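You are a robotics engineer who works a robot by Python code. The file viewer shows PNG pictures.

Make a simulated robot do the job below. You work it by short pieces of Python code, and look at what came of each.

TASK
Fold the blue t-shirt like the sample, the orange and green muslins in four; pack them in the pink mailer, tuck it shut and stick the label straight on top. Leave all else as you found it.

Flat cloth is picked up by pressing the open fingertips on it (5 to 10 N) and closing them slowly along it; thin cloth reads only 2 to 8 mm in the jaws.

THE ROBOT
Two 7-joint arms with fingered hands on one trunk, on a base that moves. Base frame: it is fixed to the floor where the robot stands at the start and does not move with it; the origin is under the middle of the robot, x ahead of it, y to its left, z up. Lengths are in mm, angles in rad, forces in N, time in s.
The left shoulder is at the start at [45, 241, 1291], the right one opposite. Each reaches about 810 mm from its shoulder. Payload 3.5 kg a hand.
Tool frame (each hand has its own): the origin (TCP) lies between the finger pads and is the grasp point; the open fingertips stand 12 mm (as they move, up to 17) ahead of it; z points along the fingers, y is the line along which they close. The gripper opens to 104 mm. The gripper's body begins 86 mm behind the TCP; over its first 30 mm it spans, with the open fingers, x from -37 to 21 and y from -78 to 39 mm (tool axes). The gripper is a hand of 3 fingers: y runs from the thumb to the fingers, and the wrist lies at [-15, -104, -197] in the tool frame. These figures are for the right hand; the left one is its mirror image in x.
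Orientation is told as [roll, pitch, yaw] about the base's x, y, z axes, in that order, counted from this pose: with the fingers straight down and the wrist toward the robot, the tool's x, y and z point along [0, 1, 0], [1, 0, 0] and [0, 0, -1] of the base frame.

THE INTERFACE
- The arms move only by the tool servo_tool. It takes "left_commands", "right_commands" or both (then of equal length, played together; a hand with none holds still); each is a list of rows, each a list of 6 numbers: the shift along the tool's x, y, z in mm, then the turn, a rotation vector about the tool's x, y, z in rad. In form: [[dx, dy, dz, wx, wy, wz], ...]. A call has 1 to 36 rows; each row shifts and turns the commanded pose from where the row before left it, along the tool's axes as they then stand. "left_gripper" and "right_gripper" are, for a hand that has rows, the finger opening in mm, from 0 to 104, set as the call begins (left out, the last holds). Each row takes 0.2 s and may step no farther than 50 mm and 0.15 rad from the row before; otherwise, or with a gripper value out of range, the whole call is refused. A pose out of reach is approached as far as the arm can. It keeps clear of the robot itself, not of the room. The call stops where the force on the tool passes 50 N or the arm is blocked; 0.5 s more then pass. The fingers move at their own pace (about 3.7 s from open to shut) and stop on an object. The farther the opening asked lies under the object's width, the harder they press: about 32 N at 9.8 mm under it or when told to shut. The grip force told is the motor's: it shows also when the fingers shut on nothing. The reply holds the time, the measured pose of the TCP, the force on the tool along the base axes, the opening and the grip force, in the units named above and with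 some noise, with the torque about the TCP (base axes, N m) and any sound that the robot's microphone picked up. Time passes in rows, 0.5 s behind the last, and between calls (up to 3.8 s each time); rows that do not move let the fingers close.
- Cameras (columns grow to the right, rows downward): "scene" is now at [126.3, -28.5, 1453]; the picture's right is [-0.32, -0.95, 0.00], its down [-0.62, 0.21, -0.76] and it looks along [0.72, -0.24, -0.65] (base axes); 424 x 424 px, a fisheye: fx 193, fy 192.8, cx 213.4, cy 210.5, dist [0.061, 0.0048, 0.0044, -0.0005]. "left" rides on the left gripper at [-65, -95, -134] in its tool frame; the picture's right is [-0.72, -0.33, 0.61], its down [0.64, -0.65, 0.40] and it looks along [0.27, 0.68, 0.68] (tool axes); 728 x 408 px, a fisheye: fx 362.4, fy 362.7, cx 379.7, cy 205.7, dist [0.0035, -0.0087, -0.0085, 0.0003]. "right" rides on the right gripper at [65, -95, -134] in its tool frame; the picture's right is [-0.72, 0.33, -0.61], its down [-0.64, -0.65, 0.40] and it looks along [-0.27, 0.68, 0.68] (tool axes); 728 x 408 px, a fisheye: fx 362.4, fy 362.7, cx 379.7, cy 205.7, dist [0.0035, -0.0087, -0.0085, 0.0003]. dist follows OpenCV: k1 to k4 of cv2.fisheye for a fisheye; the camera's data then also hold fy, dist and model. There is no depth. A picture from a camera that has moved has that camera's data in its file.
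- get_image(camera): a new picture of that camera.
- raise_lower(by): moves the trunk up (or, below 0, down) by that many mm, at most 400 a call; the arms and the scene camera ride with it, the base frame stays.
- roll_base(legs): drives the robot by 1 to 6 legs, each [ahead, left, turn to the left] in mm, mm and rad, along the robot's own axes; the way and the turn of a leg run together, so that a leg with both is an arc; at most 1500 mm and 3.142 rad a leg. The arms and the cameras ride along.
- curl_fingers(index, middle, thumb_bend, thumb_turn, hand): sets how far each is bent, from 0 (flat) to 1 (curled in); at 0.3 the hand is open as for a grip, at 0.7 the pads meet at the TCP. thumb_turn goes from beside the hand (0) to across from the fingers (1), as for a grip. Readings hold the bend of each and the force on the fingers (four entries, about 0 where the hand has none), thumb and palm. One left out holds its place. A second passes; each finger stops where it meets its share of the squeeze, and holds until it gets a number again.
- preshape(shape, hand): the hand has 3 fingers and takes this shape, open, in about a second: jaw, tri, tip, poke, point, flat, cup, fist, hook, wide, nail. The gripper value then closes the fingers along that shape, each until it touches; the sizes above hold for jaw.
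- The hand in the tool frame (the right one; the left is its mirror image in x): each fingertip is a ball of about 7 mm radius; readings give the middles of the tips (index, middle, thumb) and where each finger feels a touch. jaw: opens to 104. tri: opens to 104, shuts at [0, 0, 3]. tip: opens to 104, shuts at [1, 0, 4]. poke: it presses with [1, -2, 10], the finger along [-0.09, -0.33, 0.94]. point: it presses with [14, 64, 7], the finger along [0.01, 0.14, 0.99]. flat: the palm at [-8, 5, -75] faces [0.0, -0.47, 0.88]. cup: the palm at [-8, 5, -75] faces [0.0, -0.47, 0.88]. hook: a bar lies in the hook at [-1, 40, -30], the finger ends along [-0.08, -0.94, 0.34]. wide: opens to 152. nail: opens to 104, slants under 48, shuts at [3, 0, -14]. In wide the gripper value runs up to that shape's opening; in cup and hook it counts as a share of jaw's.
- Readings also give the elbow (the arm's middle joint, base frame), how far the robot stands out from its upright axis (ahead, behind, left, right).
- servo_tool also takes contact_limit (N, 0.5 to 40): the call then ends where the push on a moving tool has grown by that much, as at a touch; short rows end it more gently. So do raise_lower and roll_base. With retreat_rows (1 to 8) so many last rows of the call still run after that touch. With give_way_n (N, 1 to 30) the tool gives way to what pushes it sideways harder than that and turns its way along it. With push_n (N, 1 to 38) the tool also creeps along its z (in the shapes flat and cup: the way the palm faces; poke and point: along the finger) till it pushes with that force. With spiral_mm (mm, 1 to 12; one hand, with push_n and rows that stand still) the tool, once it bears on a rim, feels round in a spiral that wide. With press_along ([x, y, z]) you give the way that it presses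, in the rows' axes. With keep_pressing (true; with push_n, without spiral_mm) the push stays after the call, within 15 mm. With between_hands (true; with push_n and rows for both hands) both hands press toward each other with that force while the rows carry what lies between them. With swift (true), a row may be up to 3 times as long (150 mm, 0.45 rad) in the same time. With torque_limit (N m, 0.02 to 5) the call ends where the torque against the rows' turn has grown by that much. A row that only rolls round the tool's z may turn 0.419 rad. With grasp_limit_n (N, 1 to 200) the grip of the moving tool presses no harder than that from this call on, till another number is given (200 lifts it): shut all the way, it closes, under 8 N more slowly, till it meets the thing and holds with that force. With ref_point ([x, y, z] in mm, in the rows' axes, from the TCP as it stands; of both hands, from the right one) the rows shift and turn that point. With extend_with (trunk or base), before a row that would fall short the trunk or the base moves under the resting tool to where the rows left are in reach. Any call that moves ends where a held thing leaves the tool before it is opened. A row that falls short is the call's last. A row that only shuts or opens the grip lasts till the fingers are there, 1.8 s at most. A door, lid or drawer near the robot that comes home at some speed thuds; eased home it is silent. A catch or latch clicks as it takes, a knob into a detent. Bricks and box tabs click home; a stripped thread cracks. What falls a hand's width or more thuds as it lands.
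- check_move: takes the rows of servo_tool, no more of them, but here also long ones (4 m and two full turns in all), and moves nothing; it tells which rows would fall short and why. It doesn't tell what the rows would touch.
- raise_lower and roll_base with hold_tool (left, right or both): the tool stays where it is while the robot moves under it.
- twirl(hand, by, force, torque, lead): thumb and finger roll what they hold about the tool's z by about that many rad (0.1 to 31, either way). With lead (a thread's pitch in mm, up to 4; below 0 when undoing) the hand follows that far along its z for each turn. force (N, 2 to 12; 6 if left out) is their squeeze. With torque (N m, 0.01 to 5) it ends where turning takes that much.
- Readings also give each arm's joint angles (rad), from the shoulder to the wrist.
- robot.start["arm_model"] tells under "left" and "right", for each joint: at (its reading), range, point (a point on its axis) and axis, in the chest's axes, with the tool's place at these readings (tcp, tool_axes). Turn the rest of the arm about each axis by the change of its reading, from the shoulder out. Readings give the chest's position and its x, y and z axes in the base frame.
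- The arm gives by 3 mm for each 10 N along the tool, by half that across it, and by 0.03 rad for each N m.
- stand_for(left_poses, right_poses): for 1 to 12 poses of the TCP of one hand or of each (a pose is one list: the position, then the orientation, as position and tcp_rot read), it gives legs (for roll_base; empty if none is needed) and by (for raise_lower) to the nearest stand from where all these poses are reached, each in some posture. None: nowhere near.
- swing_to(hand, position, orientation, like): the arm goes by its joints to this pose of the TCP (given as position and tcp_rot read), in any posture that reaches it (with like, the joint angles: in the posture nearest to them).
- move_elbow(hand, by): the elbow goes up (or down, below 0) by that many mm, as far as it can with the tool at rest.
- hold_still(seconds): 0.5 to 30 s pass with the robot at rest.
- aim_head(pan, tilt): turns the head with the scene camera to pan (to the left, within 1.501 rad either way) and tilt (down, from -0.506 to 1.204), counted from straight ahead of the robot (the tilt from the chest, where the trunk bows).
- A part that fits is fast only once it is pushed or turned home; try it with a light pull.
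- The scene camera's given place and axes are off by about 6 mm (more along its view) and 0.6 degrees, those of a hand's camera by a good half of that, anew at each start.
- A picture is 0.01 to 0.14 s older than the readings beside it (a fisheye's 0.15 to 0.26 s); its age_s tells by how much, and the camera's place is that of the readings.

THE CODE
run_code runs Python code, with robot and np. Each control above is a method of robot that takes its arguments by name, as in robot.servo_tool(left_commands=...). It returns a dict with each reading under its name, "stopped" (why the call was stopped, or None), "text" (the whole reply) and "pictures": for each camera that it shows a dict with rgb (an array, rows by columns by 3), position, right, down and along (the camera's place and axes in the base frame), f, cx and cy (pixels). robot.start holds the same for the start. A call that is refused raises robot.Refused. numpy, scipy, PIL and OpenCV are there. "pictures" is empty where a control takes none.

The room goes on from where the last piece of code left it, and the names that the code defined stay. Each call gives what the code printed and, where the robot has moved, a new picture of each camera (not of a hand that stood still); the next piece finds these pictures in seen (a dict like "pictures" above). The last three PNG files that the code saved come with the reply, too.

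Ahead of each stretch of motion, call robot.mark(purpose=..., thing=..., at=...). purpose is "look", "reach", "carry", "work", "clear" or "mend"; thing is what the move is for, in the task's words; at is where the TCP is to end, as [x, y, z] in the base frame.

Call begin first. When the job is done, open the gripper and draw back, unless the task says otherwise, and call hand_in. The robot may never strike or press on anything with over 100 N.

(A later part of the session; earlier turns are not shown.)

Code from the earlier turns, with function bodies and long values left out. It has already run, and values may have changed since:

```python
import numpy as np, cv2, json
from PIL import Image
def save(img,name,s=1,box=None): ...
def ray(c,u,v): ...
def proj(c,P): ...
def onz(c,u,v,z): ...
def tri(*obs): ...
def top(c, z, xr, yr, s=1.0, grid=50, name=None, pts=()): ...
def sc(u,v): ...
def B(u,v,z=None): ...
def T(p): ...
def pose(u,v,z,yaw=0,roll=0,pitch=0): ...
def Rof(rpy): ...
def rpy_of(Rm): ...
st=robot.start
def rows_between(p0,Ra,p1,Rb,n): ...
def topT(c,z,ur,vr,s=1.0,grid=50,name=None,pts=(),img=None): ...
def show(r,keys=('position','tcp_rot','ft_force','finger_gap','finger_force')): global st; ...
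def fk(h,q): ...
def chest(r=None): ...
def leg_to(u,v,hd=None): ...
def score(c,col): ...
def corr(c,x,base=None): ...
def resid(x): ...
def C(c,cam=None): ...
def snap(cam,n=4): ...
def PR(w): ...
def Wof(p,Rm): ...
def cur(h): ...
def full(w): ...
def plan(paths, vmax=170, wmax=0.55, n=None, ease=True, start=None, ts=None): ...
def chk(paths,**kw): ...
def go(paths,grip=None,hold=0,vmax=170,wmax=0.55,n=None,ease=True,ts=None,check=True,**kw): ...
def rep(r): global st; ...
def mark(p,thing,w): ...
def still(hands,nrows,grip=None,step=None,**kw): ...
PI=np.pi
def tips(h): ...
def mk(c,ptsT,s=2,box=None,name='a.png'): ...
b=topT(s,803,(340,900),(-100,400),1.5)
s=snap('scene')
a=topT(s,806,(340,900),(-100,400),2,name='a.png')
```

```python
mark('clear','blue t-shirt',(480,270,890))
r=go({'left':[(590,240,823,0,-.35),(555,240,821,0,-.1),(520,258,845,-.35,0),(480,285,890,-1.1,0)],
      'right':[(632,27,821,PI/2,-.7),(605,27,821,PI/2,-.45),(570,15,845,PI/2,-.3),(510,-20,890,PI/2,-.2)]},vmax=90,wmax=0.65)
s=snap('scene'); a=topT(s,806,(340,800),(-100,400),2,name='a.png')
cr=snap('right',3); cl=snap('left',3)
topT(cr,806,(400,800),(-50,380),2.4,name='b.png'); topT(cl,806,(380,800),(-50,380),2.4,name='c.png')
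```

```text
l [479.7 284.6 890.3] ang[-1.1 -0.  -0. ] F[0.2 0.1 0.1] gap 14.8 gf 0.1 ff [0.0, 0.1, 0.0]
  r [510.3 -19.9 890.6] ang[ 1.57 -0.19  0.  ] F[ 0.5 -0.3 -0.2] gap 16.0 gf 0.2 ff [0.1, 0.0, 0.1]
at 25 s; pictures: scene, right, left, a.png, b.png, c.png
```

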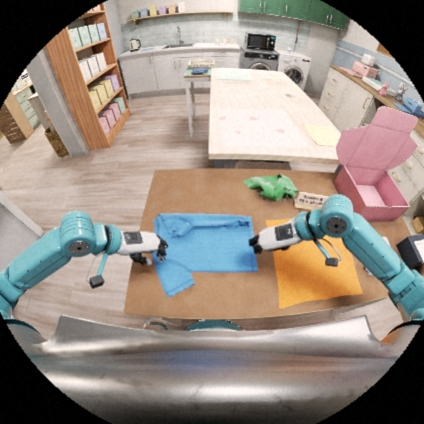

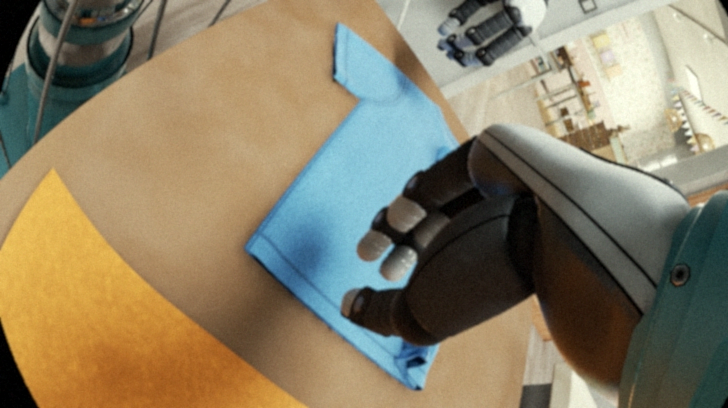

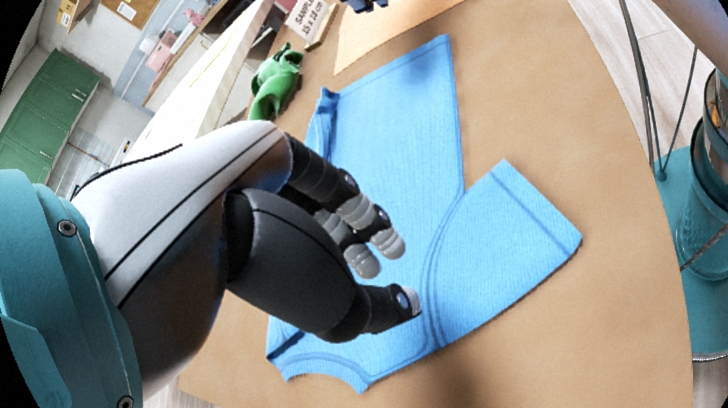

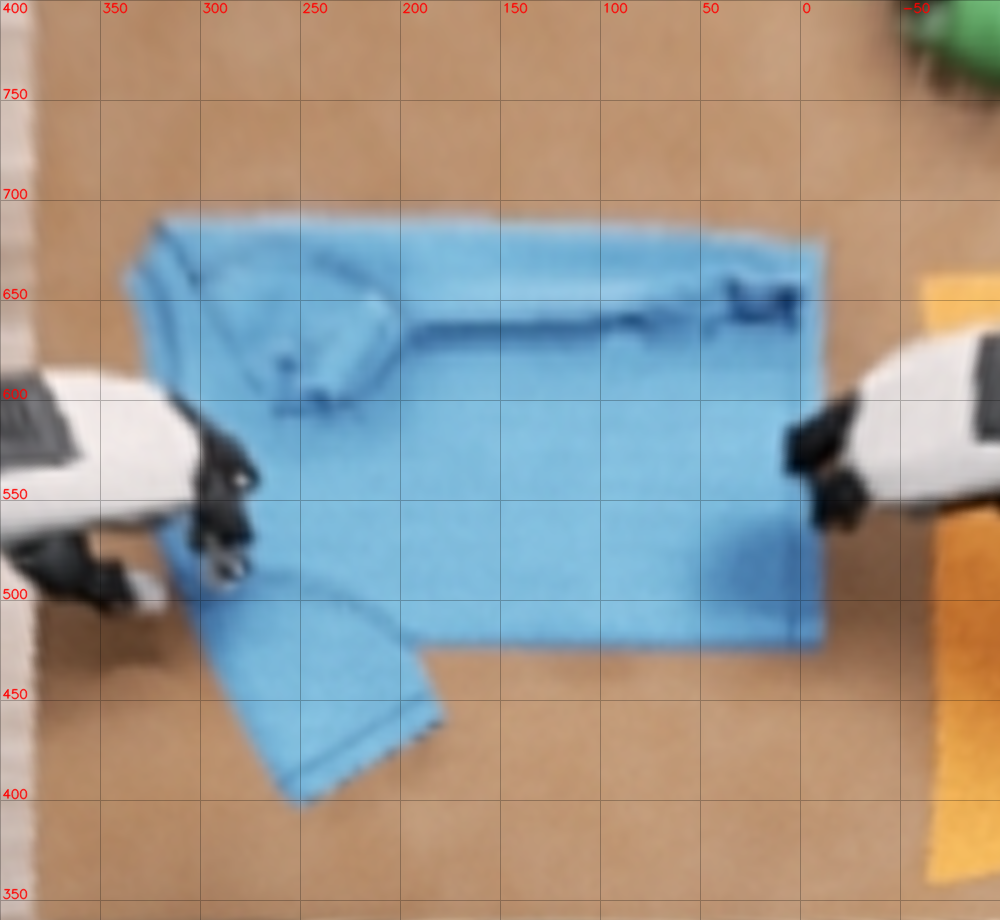

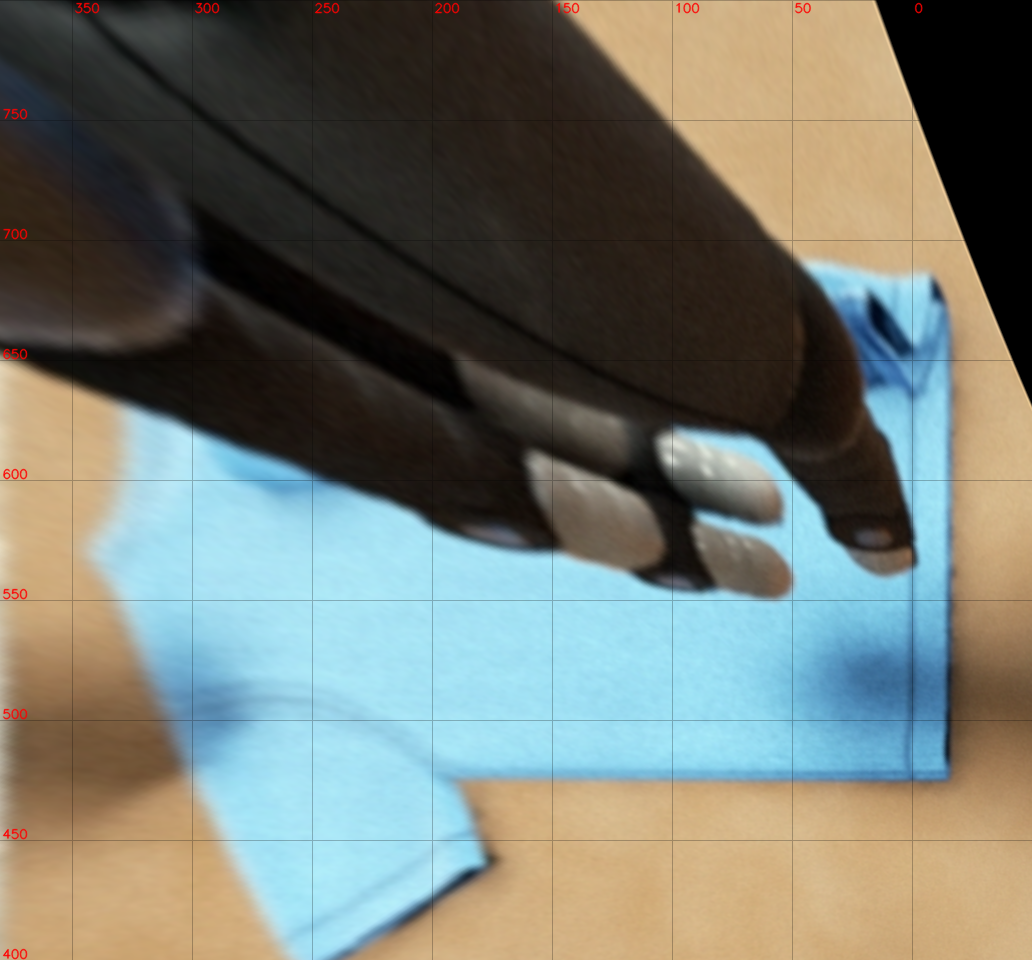

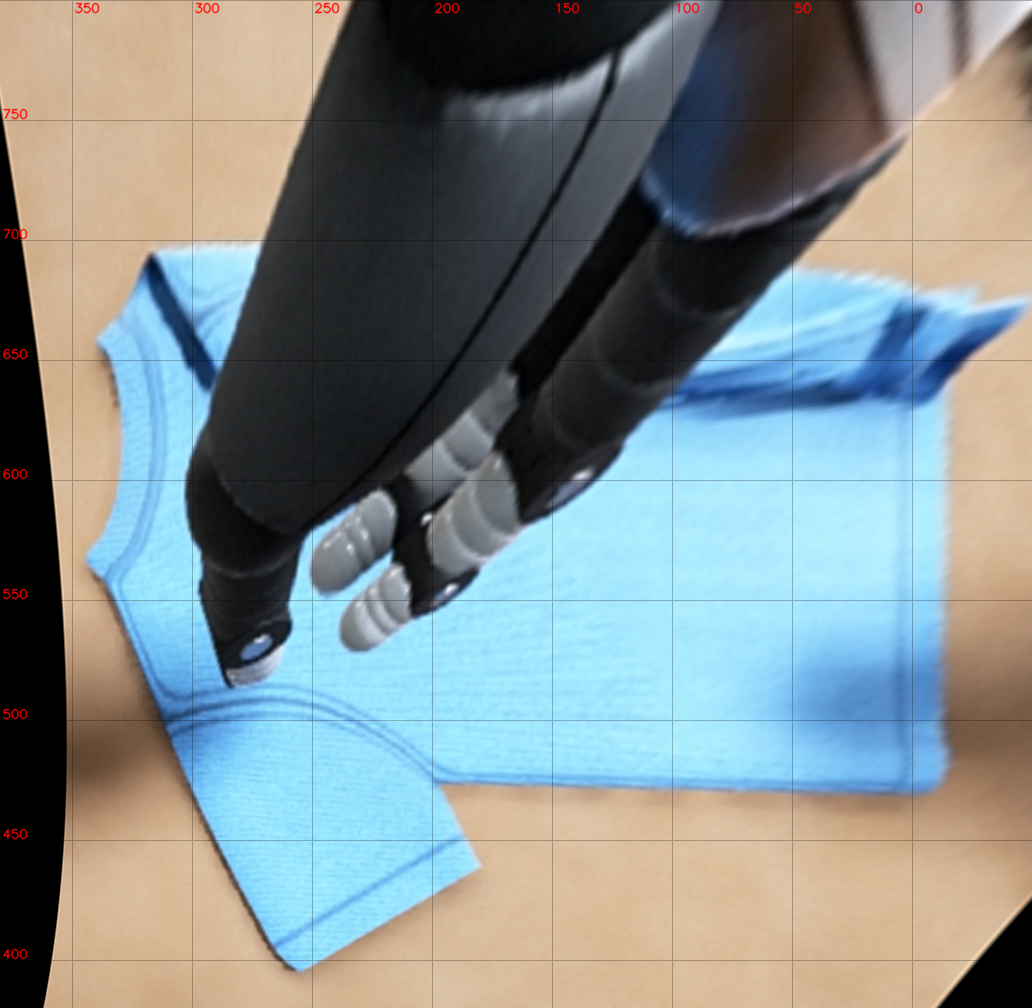

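```python
s=snap('scene',10); save(s['rgb'],'a.png',11,(150,200,270,300))
Image.fromarray(np.hstack([mk(cr,[],6,(360,300,460,408),None),mk(cl,[],6,(280,60,380,168),None)])).save('b.png')
for tv0,tv1 in[(0,.9),(-.4,1.0),(-.6,1.1)]:
    print(tv0,tv1)
    chk({'left':[(415,240,830,-PI/2,tv0),(415,240,813,-PI/2,tv0),(460,240,890,-PI/2,tv0/2),(540,240,925,-PI/2,tv1/2),(655,240,830,-PI/2,tv1)],
     'right':[(484,12,830,PI/2,tv0),(484,12,813,PI/2,tv0),(500,25,845,PI/2,tv0/2),(540,25,860,PI/2,tv1/2),(590,25,825,PI/2,tv1)]})
print(st['left_joint angles'],st['right_joint angles'])
```

```text
0 0.9
left 18 left hand would fall short: row 16, 17, 18 (row 16: the arm is stretched; short by 14.0 mm and 0.035 rad; the last pose is in reach with the trunk moved by -200.0 mm; with extend_with the robot looks for a place from which the rows are in reach)
right 18 right hand would fall short: row 17, 18 (row 17: the arm is stretched; short by 7.0 mm and 0.035 rad; the last pose is in reach with the trunk moved by -100.0 mm; with extend_with the robot looks for a place from which the rows are in reach)
-0.4 1.0
left 24 left hand would fall short: row 3, 4, 5, 21, 22, 23, 24 (row 3: joint 4 at its end (1 is at the shoulder); short by 7.0 mm and 0.052 rad; the last pose is in reach with the trunk moved by -250.0 mm; with extend_with the robot looks for a place from which the rows are in reach)
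right 24 right hand would fall short: row 22, 23, 24 (row 22: the arm is stretched; short by 4.0 mm and 0.017 rad; the last pose is in reach with the trunk moved by -150.0 mm; with extend_with the robot looks for a place from which the rows are in reach)
-0.6 1.1
left 30 left hand would fall short: row 3, 4, 5, 6, 7, 25, 26, 27, 28, 29, 30 (row 3: joint 4 at its end (1 is at the shoulder); short by 10.0 mm and 0.087 rad; the last pose is in reach with the trunk moved by -250.0 mm; with extend_with the robot looks for a place from which the rows are in reach)
right 30 right hand would fall short: row 28, 29, 30 (row 28: the arm is stretched; short by 13.0 mm and 0.087 rad; the last pose is in reach with the trunk moved by -150.0 mm; with extend_with the robot looks for a place from which the rows are in reach)
[0.38, 1.016, -0.66, 2.403, 1.007, -1.101, -0.073] [0.442, 0.833, -0.609, 2.264, 1.164, -1.248, -0.702]
at 25 s; pictures: scene, a.png, b.png
```

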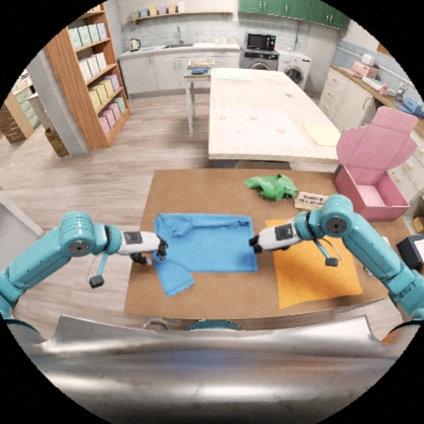

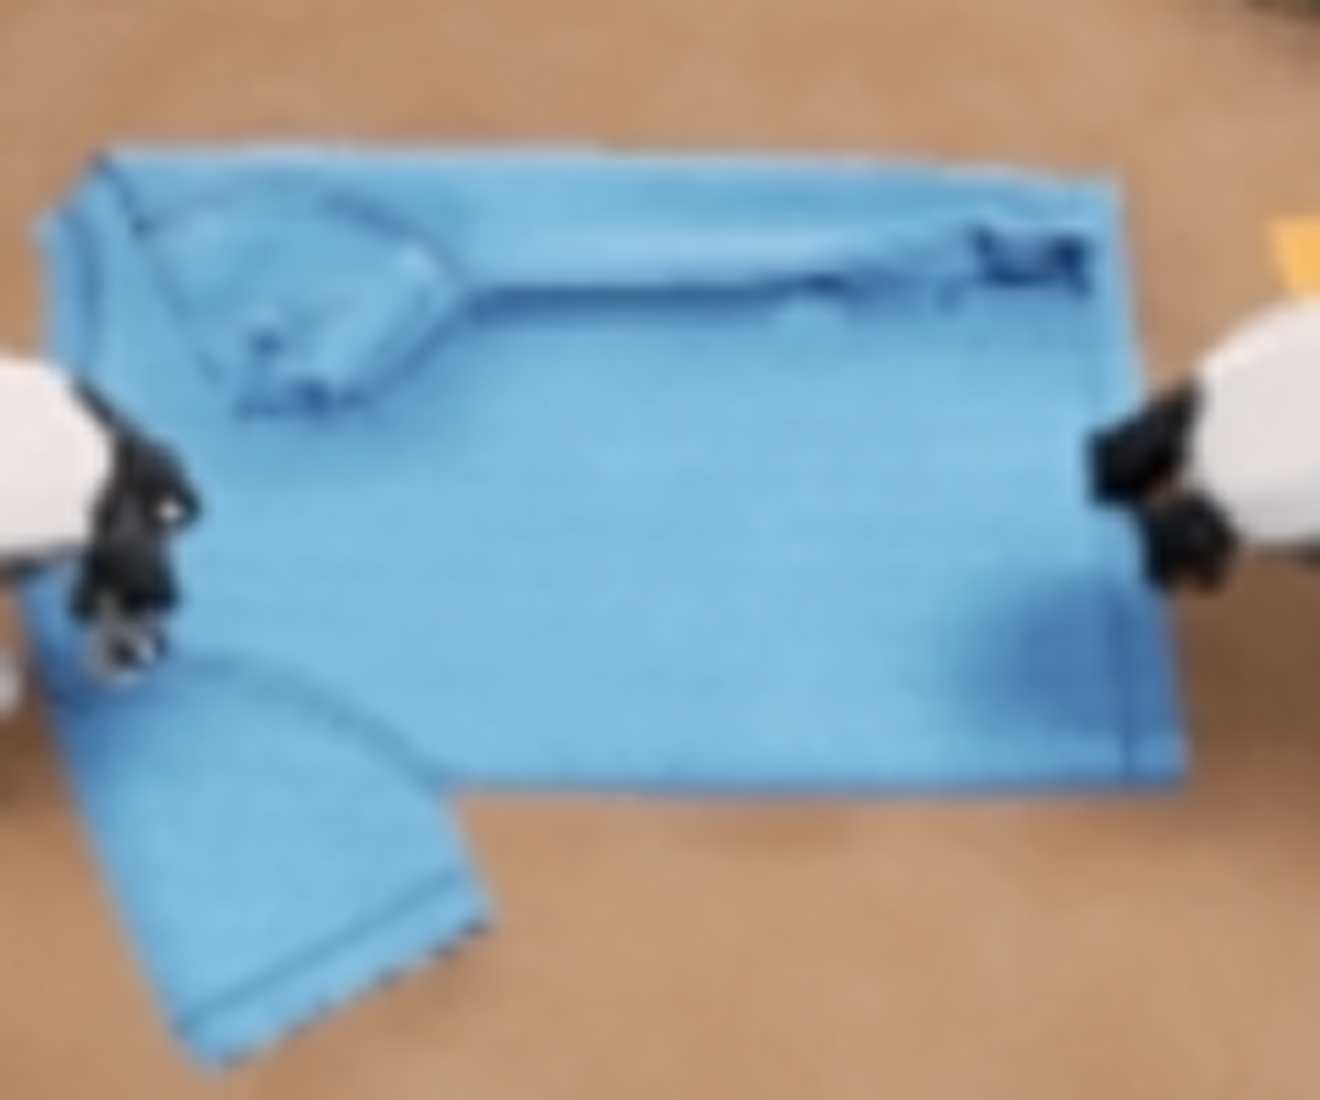

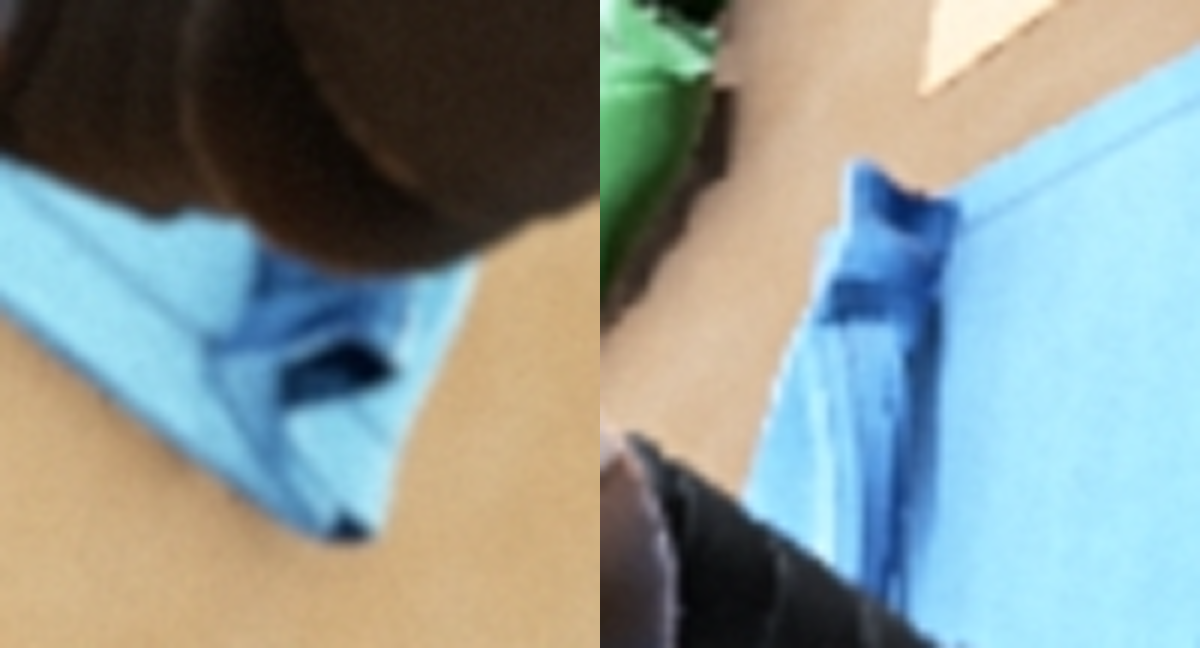

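```python
mark('mend','blue t-shirt',(600,236,820))
r=go({'left':[(640,245,870,-1.4,0),(674,232,845,-PI/2,0),(674,232,821,-PI/2,0)],'right':[(640,10,870,PI/2,-.1),(672,17,845,PI/2,0),(672,17,821,PI/2,0)]},grip={'left':26,'right':16},vmax=170)
save(snap('right',2)['rgb'],'b.png',2); save(snap('left',2)['rgb'],'c.png',2)
```

```text
l [673.4 231.4 820.1] ang[-1.57 -0.    0.  ] F[0.  0.9 1.1] gap 23.9 gf 0.0 ff [0.0, 0.1, 0.1]
  r [671.8  16.7 820.9] ang[ 1.57 -0.   -0.  ] F[ 0.  -0.2  0. ] gap 16.0 gf 0.1 ff [0.1, 0.0, 0.0]
at 28 s; pictures: scene, right, left, b.png, c.png
```

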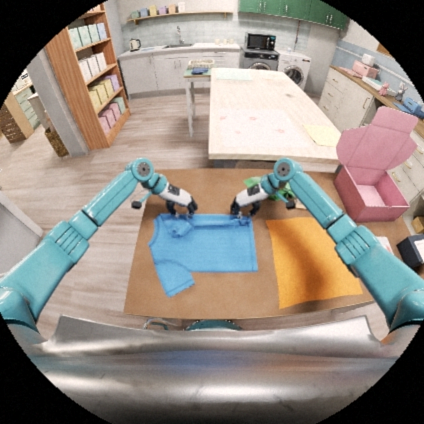

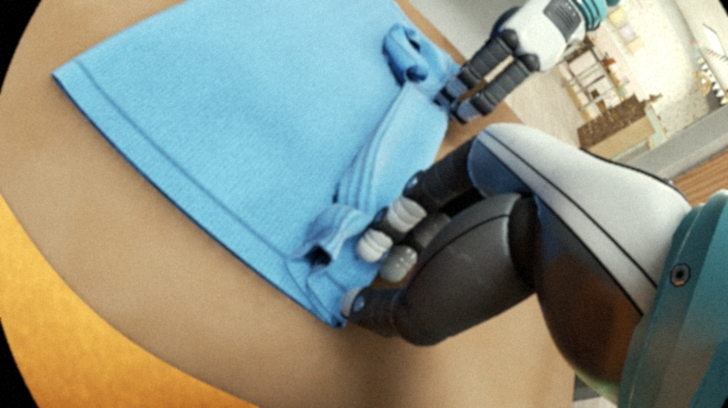

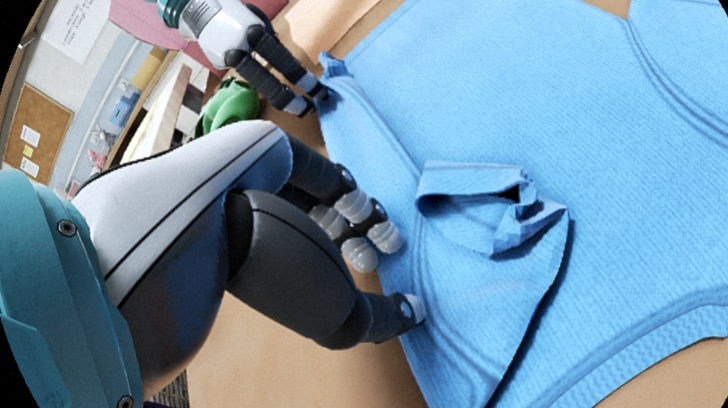

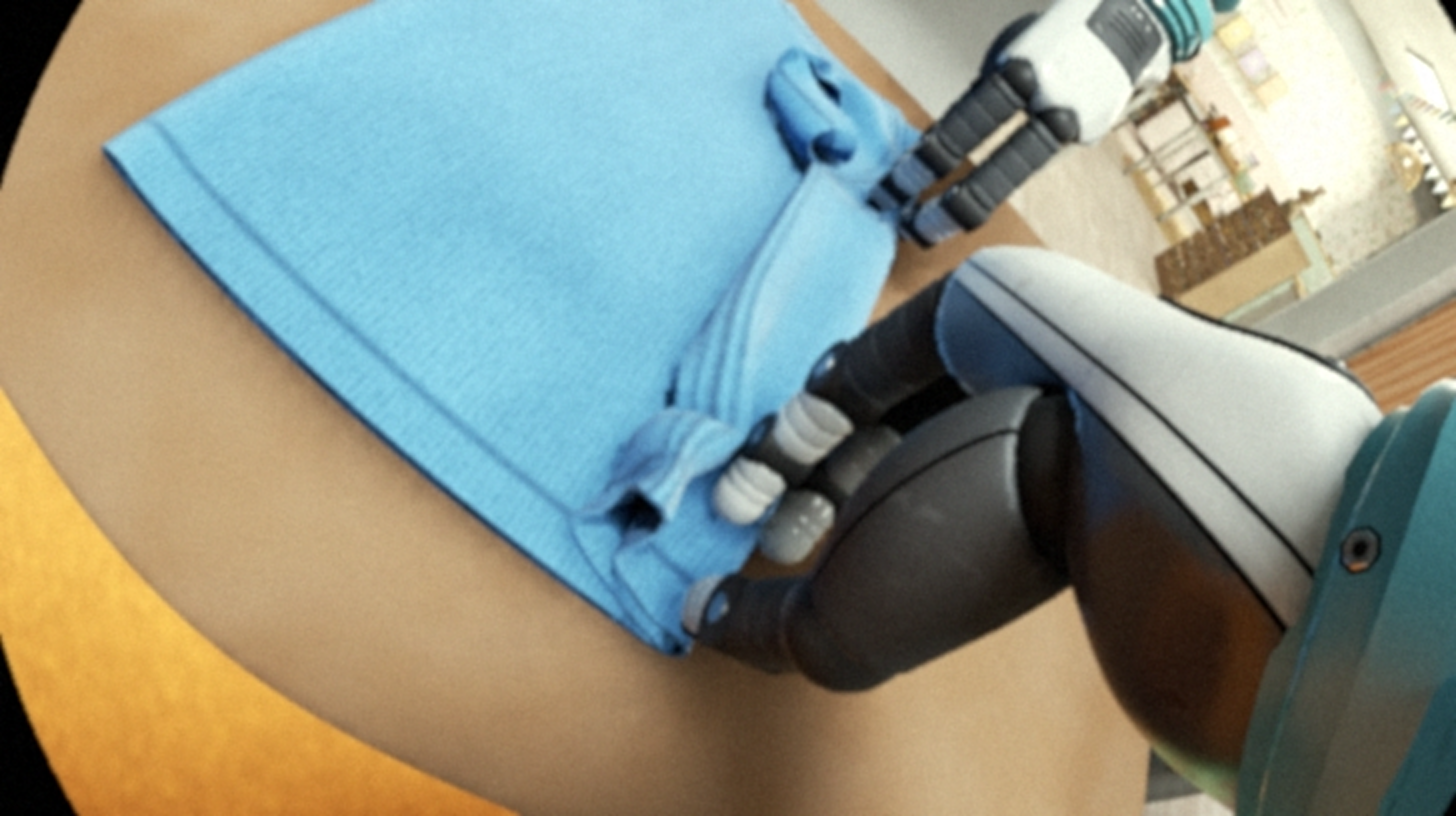

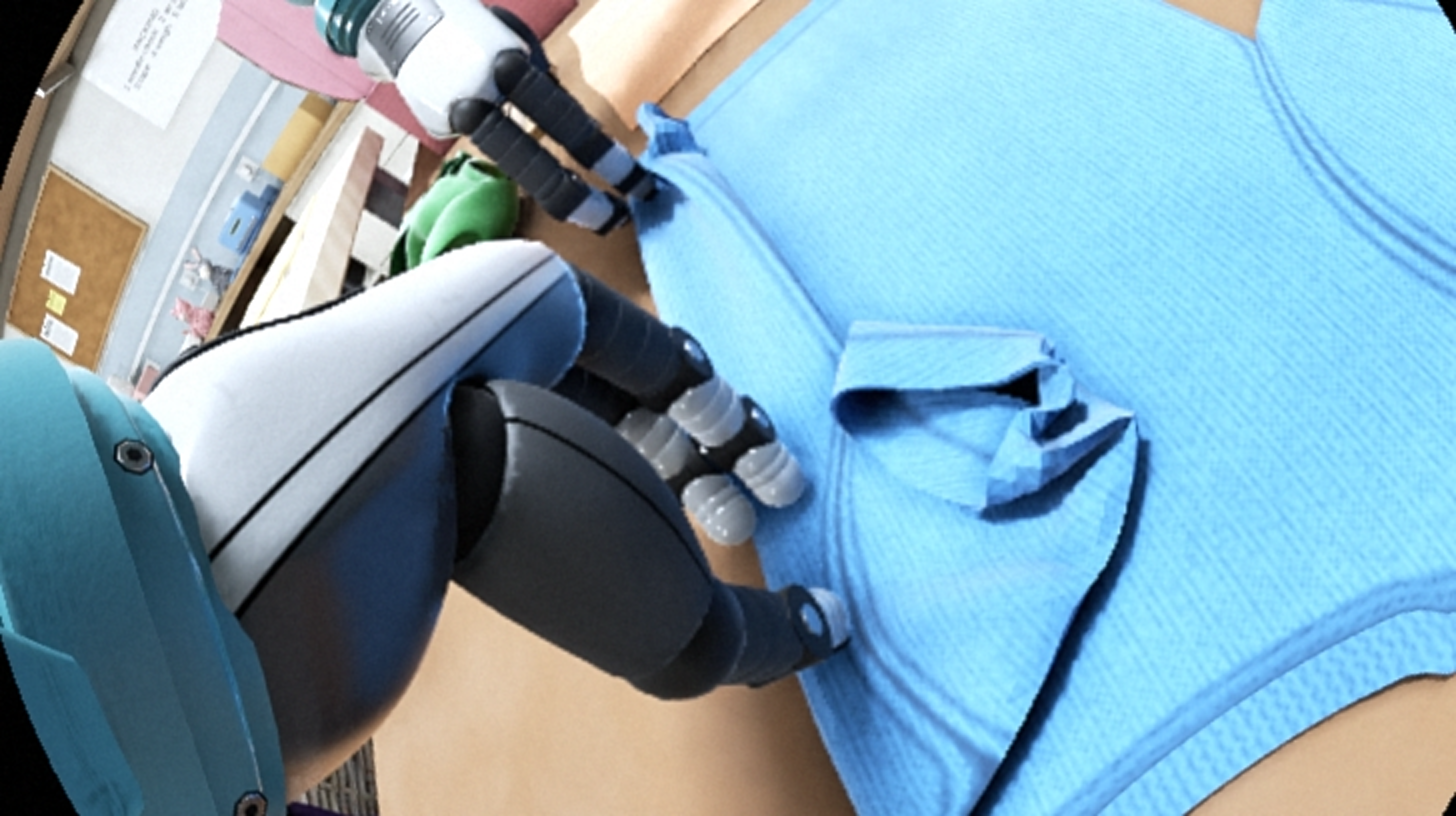

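```python
r=go({'left':[(620,234,820,-PI/2,0),(562,238,818,-PI/2,0)],'right':[(640,17,820,PI/2,0),(610,17,819,PI/2,0)]},vmax=70)
save(snap('right',2)['rgb'],'b.png',2); save(snap('left',2)['rgb'],'c.png',2)
s=snap('scene'); a=topT(s,806,(340,800),(-100,400),2,name='a.png')
```

```text
l [562.5 237.8 818.7] ang[-1.57  0.   -0.  ] F[0.4 0.3 1.2] gap 24.7 gf 0.1 ff [0.0, 0.0, 0.0]
  r [610.9  17.1 818.9] ang[ 1.57 -0.   -0.  ] F[0.  0.6 0. ] gap 16.0 gf 0.0 ff [0.1, 0.0, 0.0]
at 30 s; pictures: scene, right, left, b.png, c.png, a.png
```

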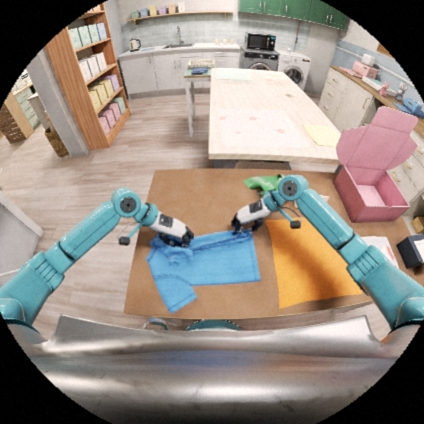

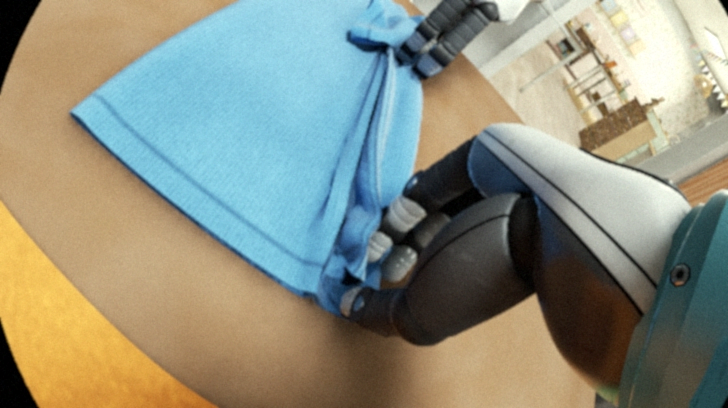

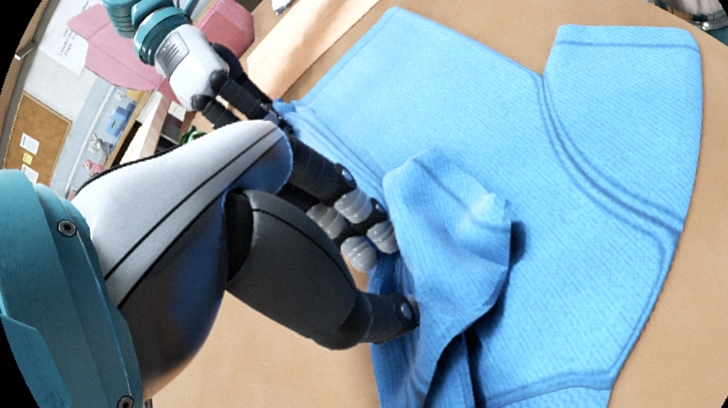

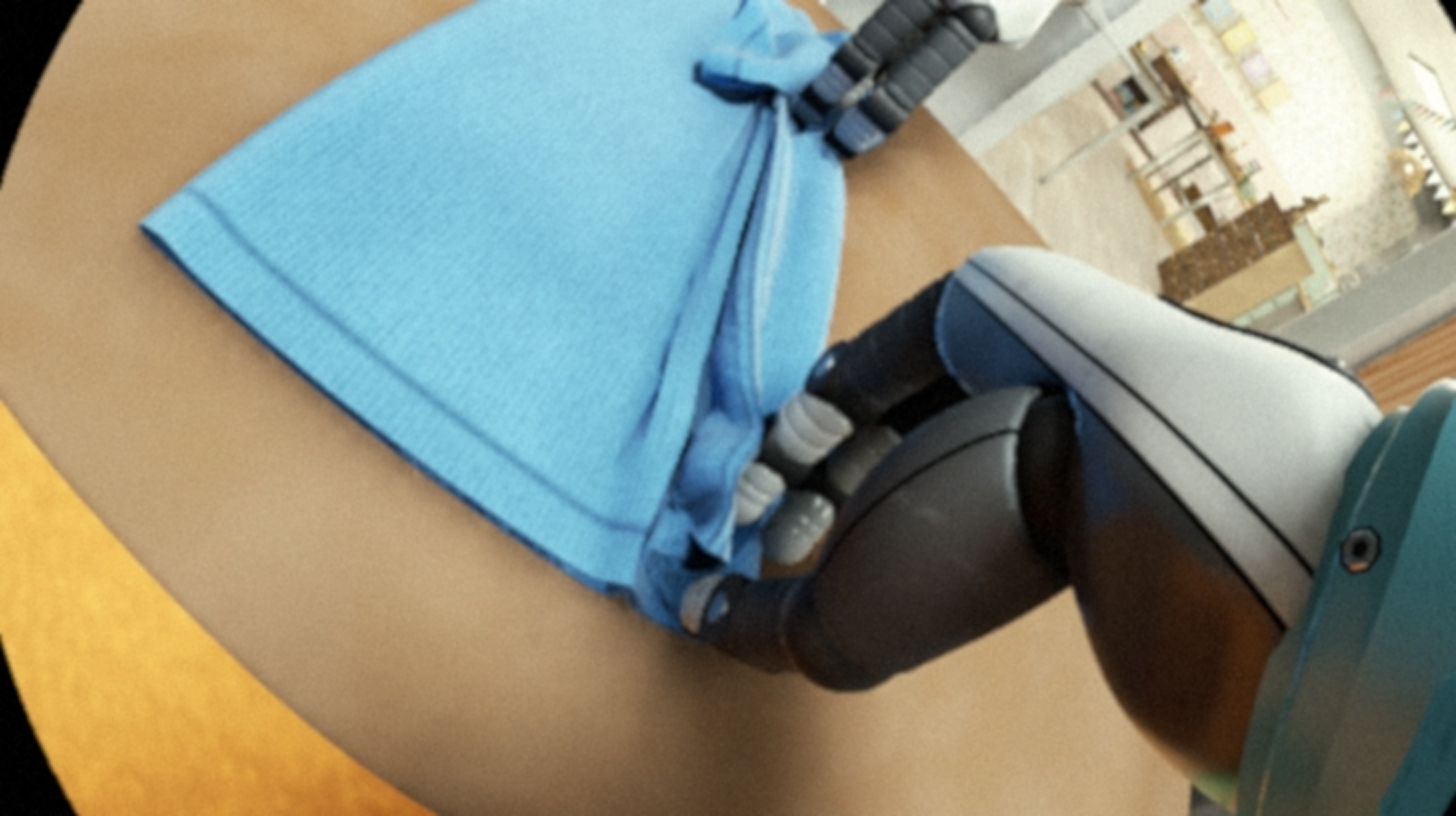

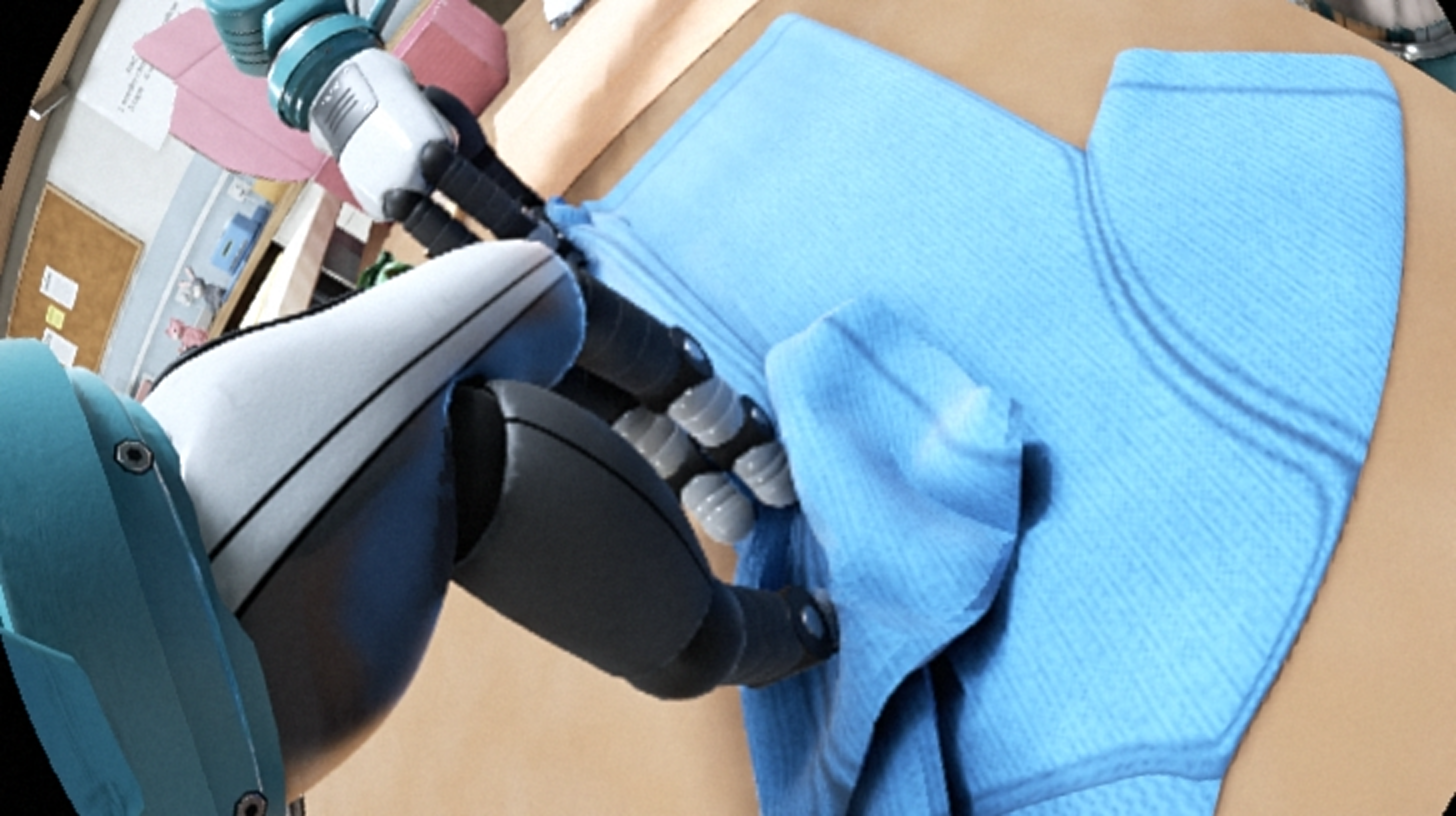

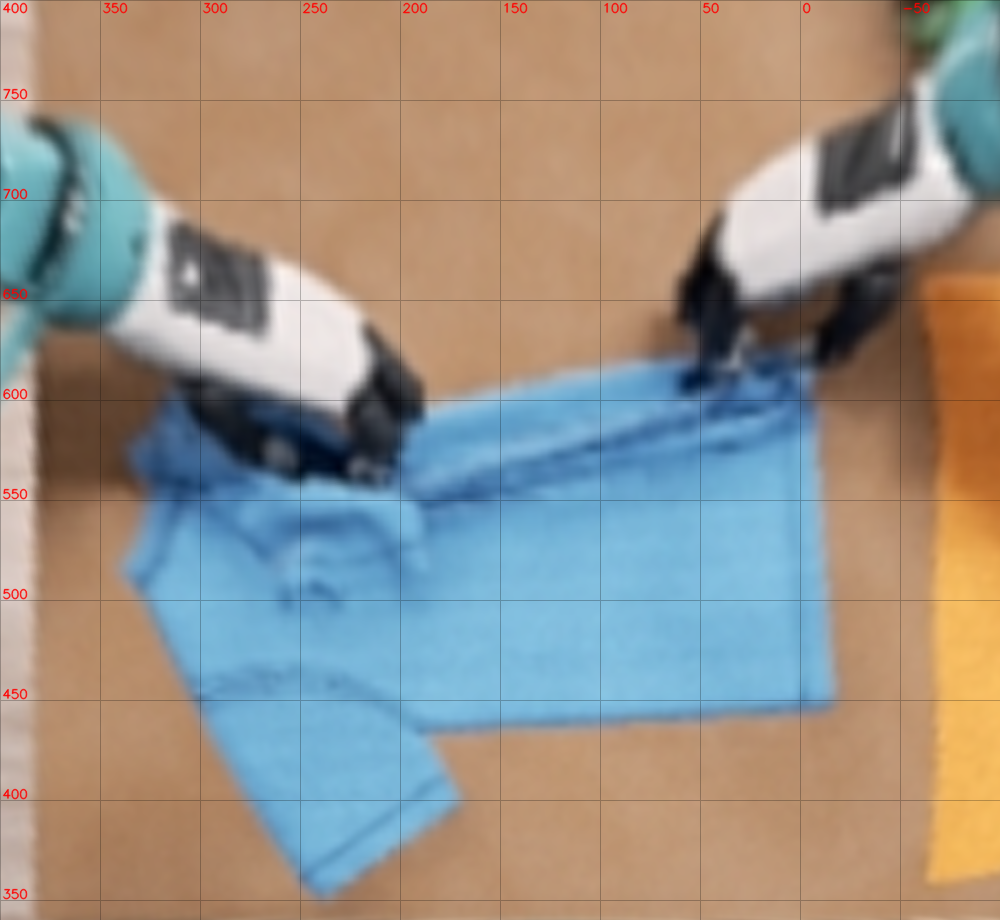

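```python
mark('mend','blue t-shirt',(674,232,817))
r=go({'left':[(572,238,816.5,-PI/2,0),(674,232,816.5,-PI/2,0)],'right':[(616,17,817,PI/2,0),(672,17,817,PI/2,0)]},vmax=70)
save(snap('right',2)['rgb'],'b.png',2); save(snap('left',2)['rgb'],'c.png',2)
s=snap('scene'); a=topT(s,806,(340,800),(-100,400),2,name='a.png')
```

```text
l [674.1 232.  817.1] ang[-1.57 -0.    0.  ] F[-1.1  1.   0.7] gap 25.1 gf 0.2 ff [0.0, 0.1, 0.0]
  r [671.1  16.9 817.2] ang[1.57 0.01 0.  ] F[-0.3  0.   0.1] gap 16.7 gf 0.1 ff [0.0, 0.0, 0.0]
at 33 s; pictures: scene, right, left, b.png, c.png, a.png
```

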